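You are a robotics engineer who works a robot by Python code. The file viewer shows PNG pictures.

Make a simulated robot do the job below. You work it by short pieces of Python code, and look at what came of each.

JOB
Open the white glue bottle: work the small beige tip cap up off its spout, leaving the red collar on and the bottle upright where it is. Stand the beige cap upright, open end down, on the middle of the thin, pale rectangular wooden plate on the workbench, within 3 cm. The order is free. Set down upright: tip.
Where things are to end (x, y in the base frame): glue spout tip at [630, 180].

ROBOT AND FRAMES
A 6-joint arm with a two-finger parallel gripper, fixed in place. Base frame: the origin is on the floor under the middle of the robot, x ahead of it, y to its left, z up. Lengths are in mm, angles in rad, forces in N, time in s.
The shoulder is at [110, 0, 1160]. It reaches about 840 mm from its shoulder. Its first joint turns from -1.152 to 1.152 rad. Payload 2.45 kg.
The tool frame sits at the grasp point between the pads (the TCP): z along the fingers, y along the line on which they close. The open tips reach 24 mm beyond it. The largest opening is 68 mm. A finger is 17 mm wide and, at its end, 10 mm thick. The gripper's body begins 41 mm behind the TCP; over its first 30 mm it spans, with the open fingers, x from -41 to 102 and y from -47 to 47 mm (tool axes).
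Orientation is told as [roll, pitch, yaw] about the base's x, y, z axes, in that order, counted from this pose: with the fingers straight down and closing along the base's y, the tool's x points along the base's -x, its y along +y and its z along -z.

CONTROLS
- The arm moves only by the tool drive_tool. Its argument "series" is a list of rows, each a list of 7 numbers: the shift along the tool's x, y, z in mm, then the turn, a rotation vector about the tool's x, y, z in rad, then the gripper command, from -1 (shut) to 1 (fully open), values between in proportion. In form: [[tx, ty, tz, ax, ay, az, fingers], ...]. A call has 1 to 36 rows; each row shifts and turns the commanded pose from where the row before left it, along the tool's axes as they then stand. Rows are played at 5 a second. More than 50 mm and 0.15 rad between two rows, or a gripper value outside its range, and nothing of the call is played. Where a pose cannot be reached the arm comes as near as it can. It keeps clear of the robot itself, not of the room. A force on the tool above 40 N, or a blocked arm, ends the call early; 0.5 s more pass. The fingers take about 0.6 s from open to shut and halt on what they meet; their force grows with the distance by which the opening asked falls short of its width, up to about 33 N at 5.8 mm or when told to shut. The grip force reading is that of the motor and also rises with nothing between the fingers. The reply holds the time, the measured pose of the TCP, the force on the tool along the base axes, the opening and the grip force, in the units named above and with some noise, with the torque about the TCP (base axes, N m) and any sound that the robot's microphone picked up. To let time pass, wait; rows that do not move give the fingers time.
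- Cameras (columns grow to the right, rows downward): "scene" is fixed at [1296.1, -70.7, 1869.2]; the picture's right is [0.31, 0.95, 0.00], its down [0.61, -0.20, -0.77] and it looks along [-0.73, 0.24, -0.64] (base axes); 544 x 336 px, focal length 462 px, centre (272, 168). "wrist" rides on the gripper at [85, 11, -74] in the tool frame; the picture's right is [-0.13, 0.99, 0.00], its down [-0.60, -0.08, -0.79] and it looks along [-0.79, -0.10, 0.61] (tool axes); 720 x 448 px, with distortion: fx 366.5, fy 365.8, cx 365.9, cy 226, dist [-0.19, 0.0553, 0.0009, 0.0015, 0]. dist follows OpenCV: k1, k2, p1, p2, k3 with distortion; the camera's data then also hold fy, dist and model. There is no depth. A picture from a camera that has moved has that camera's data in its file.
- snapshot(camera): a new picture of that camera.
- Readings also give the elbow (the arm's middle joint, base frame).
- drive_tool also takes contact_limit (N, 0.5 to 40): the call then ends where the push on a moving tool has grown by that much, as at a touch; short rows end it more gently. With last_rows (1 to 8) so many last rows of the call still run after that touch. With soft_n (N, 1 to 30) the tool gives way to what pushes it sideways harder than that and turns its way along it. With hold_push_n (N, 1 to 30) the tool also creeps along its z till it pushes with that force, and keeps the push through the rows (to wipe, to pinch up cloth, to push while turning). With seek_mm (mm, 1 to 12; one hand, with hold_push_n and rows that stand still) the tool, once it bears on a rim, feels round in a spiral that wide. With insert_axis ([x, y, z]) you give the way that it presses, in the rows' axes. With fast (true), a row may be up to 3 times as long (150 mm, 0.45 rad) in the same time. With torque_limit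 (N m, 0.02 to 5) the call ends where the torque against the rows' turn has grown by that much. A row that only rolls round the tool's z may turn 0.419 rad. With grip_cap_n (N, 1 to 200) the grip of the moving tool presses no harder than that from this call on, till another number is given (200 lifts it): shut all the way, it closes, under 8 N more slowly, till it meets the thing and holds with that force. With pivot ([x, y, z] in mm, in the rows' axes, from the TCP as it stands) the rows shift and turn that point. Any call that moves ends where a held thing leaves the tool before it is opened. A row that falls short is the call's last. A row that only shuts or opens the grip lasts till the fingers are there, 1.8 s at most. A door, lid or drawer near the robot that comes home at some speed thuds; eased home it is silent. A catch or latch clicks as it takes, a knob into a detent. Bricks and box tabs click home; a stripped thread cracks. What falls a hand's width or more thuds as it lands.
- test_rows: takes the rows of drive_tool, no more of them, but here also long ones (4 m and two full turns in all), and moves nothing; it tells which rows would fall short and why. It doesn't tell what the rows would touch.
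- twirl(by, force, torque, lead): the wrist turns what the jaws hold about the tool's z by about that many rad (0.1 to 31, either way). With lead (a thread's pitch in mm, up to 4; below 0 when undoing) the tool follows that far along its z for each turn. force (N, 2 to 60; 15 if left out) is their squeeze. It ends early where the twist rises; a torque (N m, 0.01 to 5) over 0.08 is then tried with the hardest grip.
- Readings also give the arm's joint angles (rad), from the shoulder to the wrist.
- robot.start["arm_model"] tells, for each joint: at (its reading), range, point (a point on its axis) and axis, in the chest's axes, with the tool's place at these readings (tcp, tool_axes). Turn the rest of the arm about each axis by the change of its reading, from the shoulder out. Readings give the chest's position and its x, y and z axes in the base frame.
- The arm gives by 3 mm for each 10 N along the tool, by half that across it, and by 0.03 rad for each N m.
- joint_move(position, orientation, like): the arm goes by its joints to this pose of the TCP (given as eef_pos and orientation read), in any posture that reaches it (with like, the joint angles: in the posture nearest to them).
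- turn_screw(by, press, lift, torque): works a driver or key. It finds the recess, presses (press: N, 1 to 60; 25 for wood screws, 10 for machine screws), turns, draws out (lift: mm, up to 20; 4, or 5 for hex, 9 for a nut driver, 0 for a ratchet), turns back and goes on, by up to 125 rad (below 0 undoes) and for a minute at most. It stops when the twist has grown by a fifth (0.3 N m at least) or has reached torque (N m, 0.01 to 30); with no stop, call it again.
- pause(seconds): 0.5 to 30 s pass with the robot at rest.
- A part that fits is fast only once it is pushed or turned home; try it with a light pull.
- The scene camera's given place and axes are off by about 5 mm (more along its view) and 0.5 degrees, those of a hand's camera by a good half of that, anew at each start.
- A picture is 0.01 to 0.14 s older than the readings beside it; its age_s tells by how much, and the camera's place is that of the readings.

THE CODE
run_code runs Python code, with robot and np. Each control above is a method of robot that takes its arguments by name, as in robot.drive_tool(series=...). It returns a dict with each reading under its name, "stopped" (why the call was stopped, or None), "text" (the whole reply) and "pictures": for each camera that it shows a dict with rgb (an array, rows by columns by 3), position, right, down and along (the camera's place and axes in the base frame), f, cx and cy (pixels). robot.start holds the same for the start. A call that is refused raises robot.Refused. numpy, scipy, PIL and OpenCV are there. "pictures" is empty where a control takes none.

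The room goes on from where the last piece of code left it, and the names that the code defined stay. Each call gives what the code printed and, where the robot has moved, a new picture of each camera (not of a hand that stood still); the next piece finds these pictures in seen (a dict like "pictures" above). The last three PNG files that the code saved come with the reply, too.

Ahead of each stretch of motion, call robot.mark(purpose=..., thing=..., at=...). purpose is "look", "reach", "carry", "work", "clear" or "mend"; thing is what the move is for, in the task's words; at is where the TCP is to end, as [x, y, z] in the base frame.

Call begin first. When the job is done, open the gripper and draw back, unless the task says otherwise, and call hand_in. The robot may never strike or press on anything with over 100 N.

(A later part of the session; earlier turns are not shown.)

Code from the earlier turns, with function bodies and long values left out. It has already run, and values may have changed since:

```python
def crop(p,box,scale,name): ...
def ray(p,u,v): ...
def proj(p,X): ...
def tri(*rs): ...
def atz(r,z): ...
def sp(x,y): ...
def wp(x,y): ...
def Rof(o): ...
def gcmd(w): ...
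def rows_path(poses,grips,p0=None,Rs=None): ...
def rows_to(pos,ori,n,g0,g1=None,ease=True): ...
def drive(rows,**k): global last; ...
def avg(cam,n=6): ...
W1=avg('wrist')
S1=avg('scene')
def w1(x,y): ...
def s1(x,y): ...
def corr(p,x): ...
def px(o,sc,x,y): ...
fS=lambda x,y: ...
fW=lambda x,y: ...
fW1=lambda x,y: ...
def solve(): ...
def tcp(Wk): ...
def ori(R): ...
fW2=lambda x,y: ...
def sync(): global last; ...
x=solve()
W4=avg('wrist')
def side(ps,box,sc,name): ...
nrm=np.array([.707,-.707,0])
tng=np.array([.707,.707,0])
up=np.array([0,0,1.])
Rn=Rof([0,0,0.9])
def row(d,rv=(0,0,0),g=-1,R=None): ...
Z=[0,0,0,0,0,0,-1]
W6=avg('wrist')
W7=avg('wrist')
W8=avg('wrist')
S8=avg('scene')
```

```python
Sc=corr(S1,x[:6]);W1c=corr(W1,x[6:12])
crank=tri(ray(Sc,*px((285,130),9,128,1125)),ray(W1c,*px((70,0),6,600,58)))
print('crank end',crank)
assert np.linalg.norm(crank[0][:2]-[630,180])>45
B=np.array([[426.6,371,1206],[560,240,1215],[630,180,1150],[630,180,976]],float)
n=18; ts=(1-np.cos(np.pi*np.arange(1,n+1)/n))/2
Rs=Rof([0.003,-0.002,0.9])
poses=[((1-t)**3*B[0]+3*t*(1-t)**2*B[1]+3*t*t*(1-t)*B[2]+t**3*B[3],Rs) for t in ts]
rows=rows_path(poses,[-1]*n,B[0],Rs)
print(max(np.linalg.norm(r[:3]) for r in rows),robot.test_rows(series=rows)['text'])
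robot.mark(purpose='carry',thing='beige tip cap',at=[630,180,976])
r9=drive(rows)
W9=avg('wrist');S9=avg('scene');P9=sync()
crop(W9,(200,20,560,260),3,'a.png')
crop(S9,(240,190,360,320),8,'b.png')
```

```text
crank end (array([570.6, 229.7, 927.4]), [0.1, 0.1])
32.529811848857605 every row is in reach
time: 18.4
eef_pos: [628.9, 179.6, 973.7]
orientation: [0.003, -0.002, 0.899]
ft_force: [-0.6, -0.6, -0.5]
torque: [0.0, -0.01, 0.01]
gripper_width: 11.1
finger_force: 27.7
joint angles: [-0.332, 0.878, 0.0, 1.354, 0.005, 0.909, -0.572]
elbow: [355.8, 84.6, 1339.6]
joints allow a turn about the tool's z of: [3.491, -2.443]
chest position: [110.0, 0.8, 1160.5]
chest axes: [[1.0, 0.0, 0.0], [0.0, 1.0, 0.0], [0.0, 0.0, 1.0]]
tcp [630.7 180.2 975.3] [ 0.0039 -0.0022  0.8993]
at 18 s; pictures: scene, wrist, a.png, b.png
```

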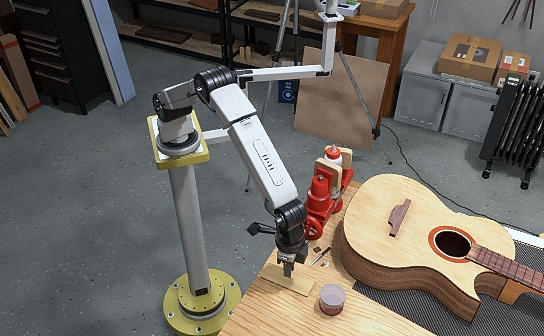

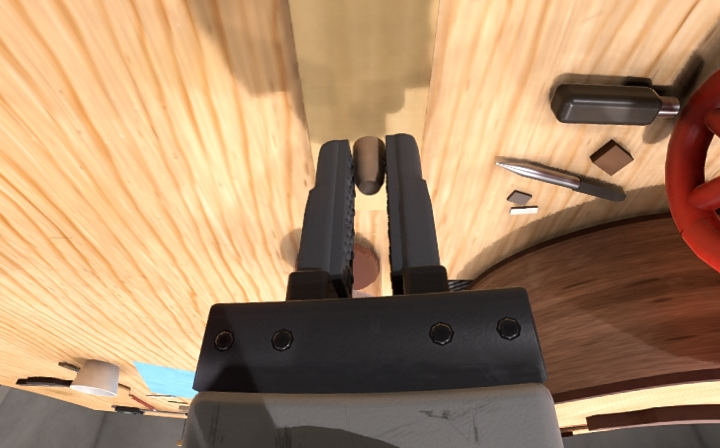

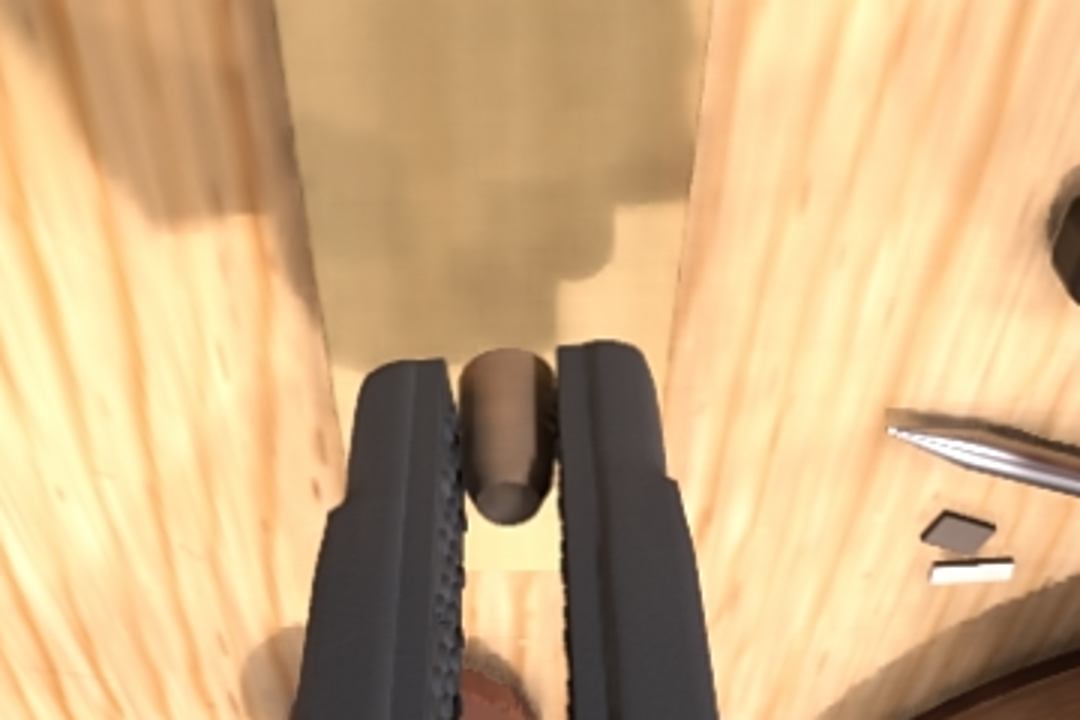

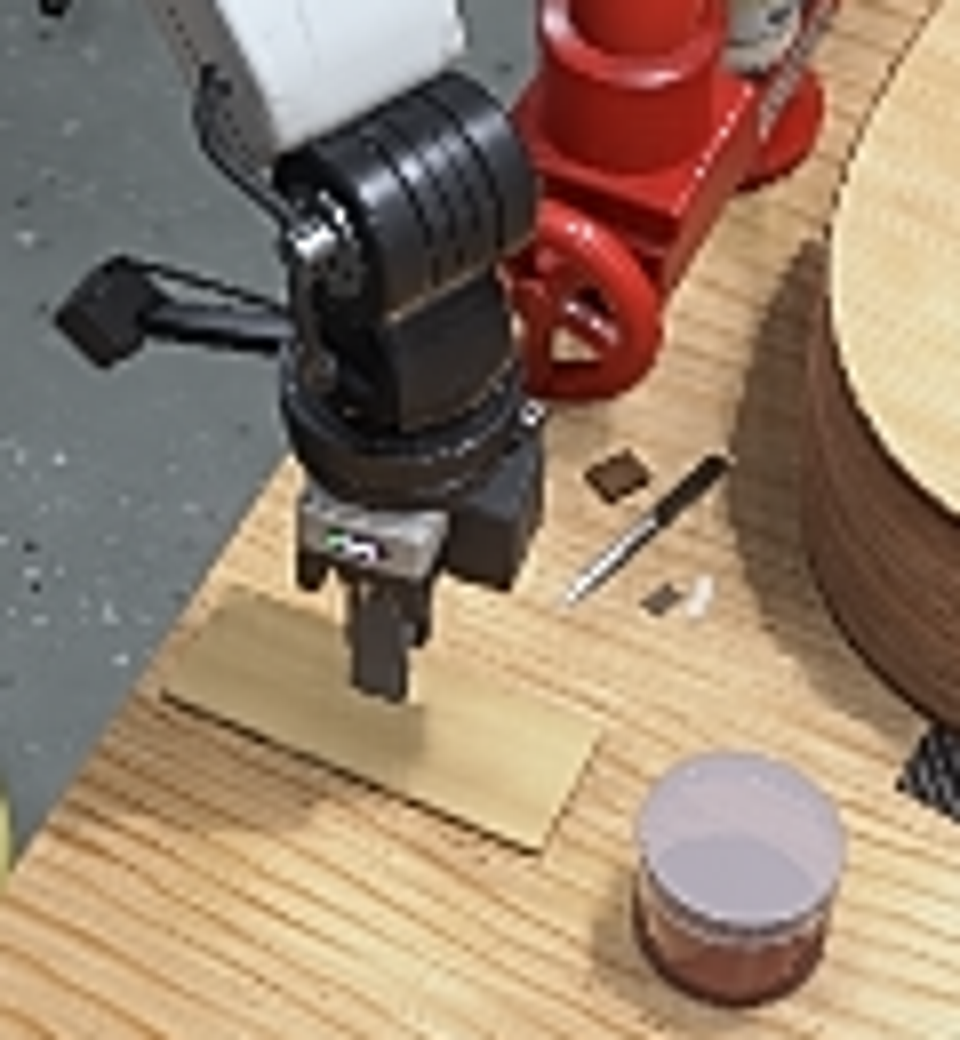

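```python
robot.mark(purpose='carry',thing='beige tip cap',at=[630,180,952])
rows=[row(-d*up) for d in (4,5,4,3,1.5)]+[row(-.8*up)]*12
r10=drive(rows,contact_limit=2)
W10=avg('wrist');S10=avg('scene');P10=sync()
side([W9,W10],(310,90,430,215),5,'a.png')
```

```text
time: 22.4
eef_pos: [630.8, 178.8, 952.3]
orientation: [0.003, -0.002, 0.899]
ft_force: [-1.2, -0.8, -0.2]
torque: [0.0, 0.0, 0.0]
gripper_width: 11.1
finger_force: 28.4
joint angles: [-0.332, 0.923, 0.0, 1.349, 0.005, 0.871, -0.571]
elbow: [364.6, 86.8, 1331.3]
joints allow a turn about the tool's z of: [3.491, -2.443]
chest position: [110.0, 0.8, 1160.5]
chest axes: [[1.0, 0.0, 0.0], [0.0, 1.0, 0.0], [0.0, 0.0, 1.0]]
stopped in row 17: the force on the tool changed by as much as was asked; the commanded pose now lies on the row's line, as far along as the tool got
tcp [631.7 180.2 951.2] [ 0.0016 -0.0021  0.9014]
at 22 s; pictures: scene, wrist, a.png
```

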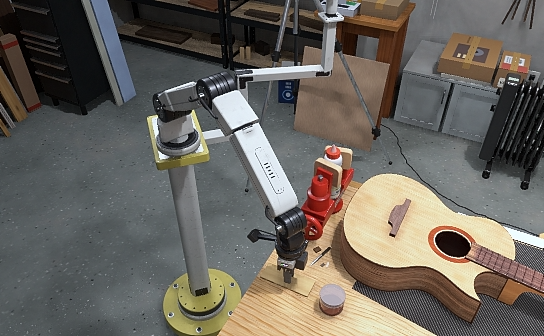

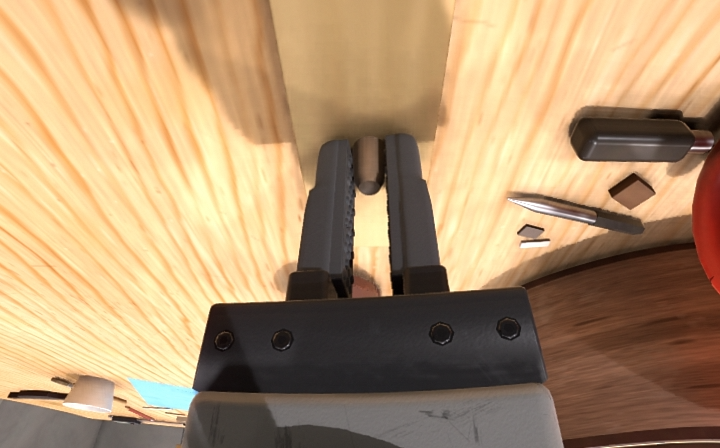

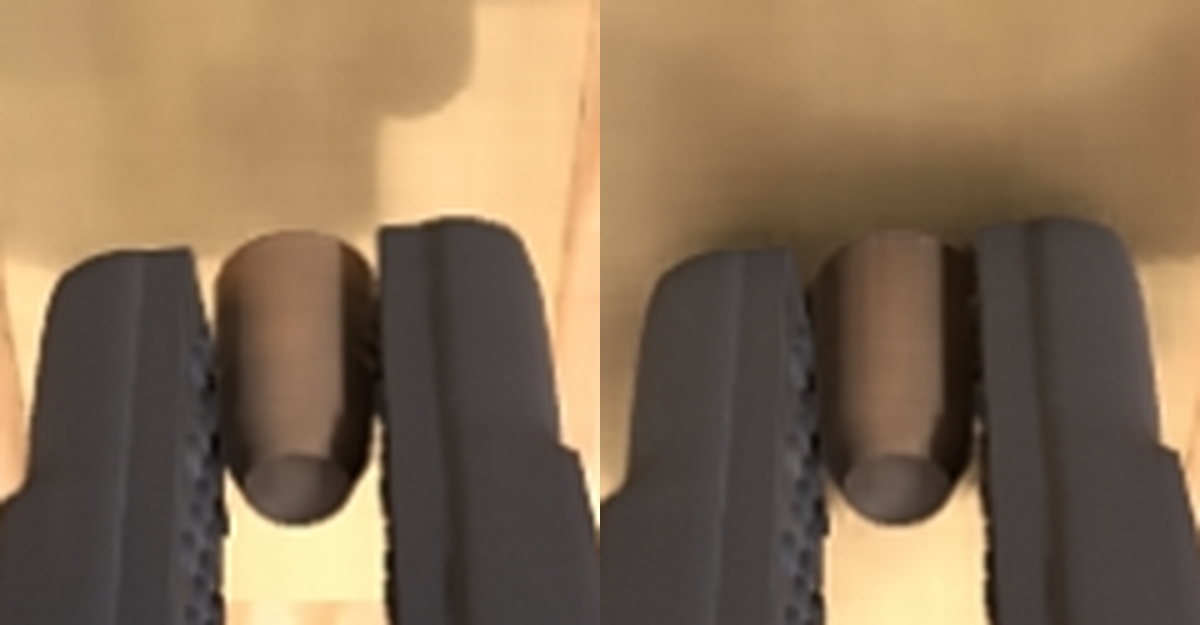

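```python
robot.mark(purpose='clear',thing='beige tip cap',at=[630,180,1052])
rows=[row([0,0,0],g=gcmd(w)) for w in (15,20,26)]+[row(d*up,g=gcmd(w)) for d,w in ((2,32),(6,38),(12,44),(18,50),(22,56),(20,62),(14,68),(6,68))]
r11=drive(rows)
W11=avg('wrist');S11=avg('scene',10);P11=sync()
crop(W11,(290,0,450,110),7,'a.png')
side([S1,S11],(250,130,365,320),6,'b.png')
```

```text
time: 25.2
eef_pos: [631.2, 180.1, 1049.7]
orientation: [0.003, -0.004, 0.899]
ft_force: [-0.2, -1.0, 0.2]
torque: [-0.02, 0.02, 0.01]
gripper_width: 68.0
finger_force: 0.0
joint angles: [-0.332, 0.754, 0.0, 1.33, 0.005, 1.056, -0.571]
elbow: [335.6, 76.8, 1372.1]
joints allow a turn about the tool's z of: [3.491, -2.443]
chest position: [110.0, 0.8, 1160.5]
chest axes: [[1.0, 0.0, 0.0], [0.0, 1.0, 0.0], [0.0, 0.0, 1.0]]
tcp [ 630.2  180.8 1051. ] [ 0.0022 -0.003   0.898 ]
at 25 s; pictures: scene, wrist, a.png, b.png
```

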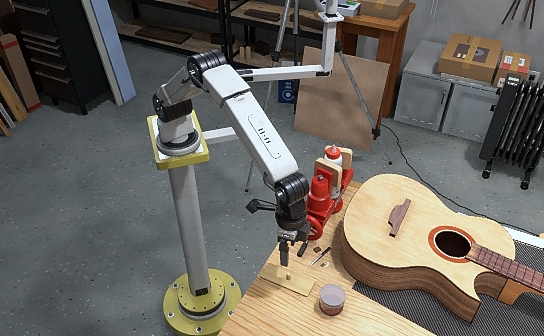

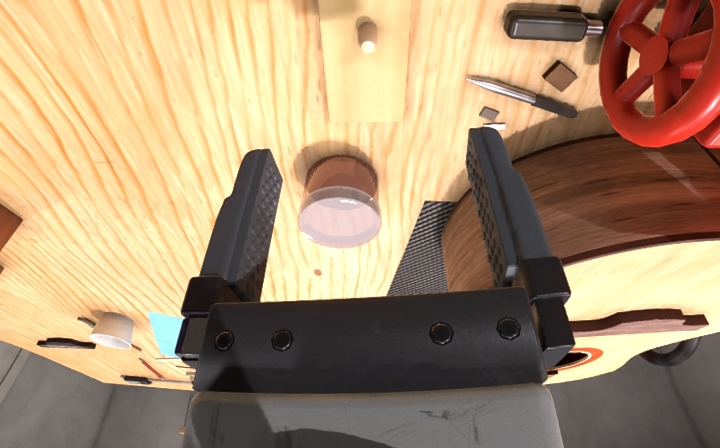

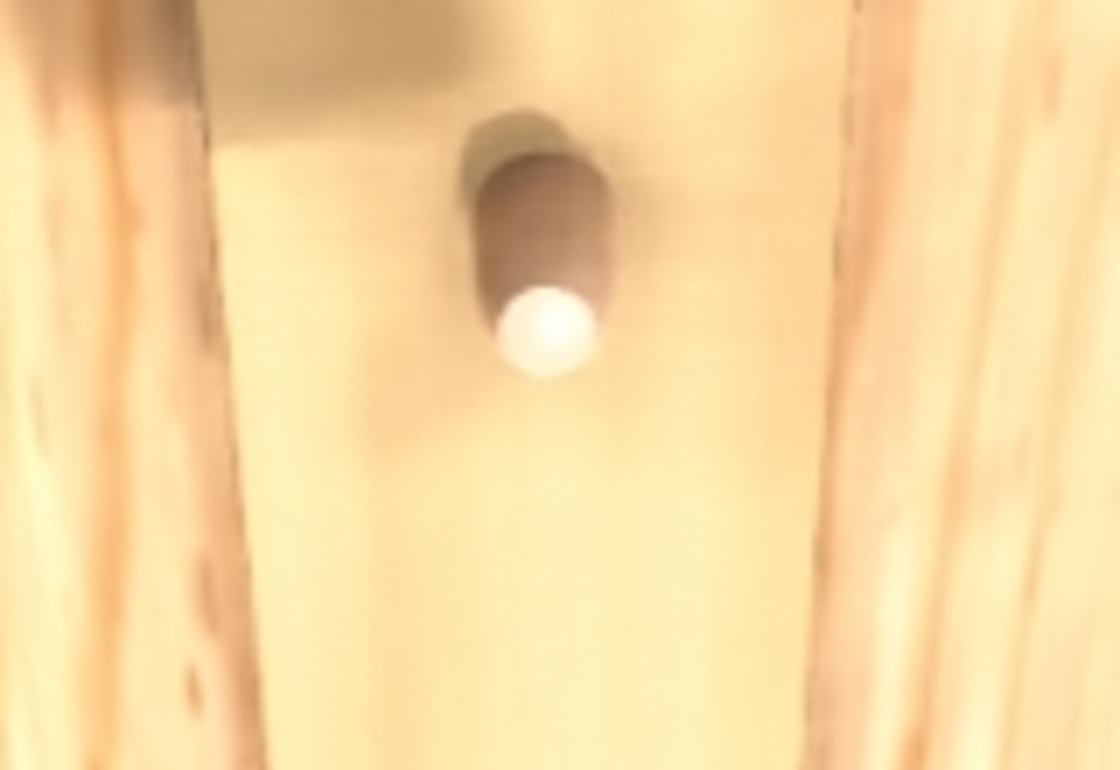

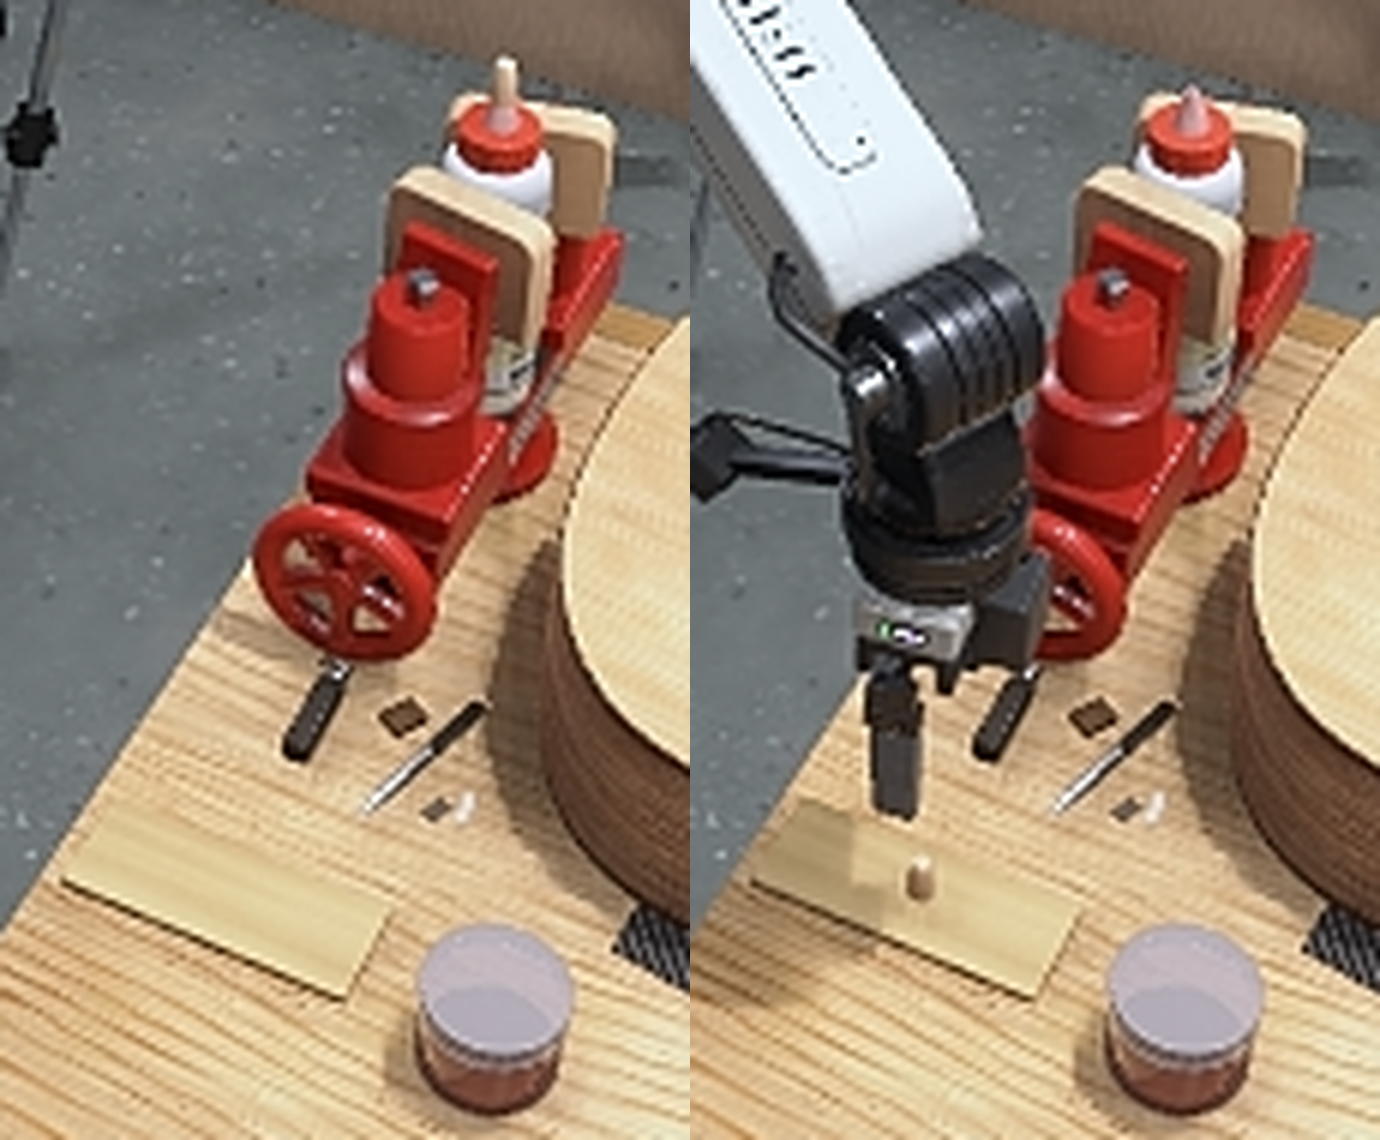

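```python
Wc=corr(W11,x[6:12]);Sc=corr(S11,x[:6])
print('top',tri(ray(Wc,*px((290,0),7,547,332)),ray(Sc,*px((250,130),6,921-690,863))))
print('top at 943',atz(ray(Wc,*px((290,0),7,547,332)),943),'base at 923',atz(ray(Wc,*px((290,0),7,543,219)),923))
```

```text
top (array([630. , 180. , 943.2]), [0.9, 0.9])
top at 943 [630.1 181.  943. ] base at 923 [630.1 180.8 923. ]
at 25 s; pictures: none, as the robot has not moved
```

Request:
hand_in()

```text
Handed in.
```

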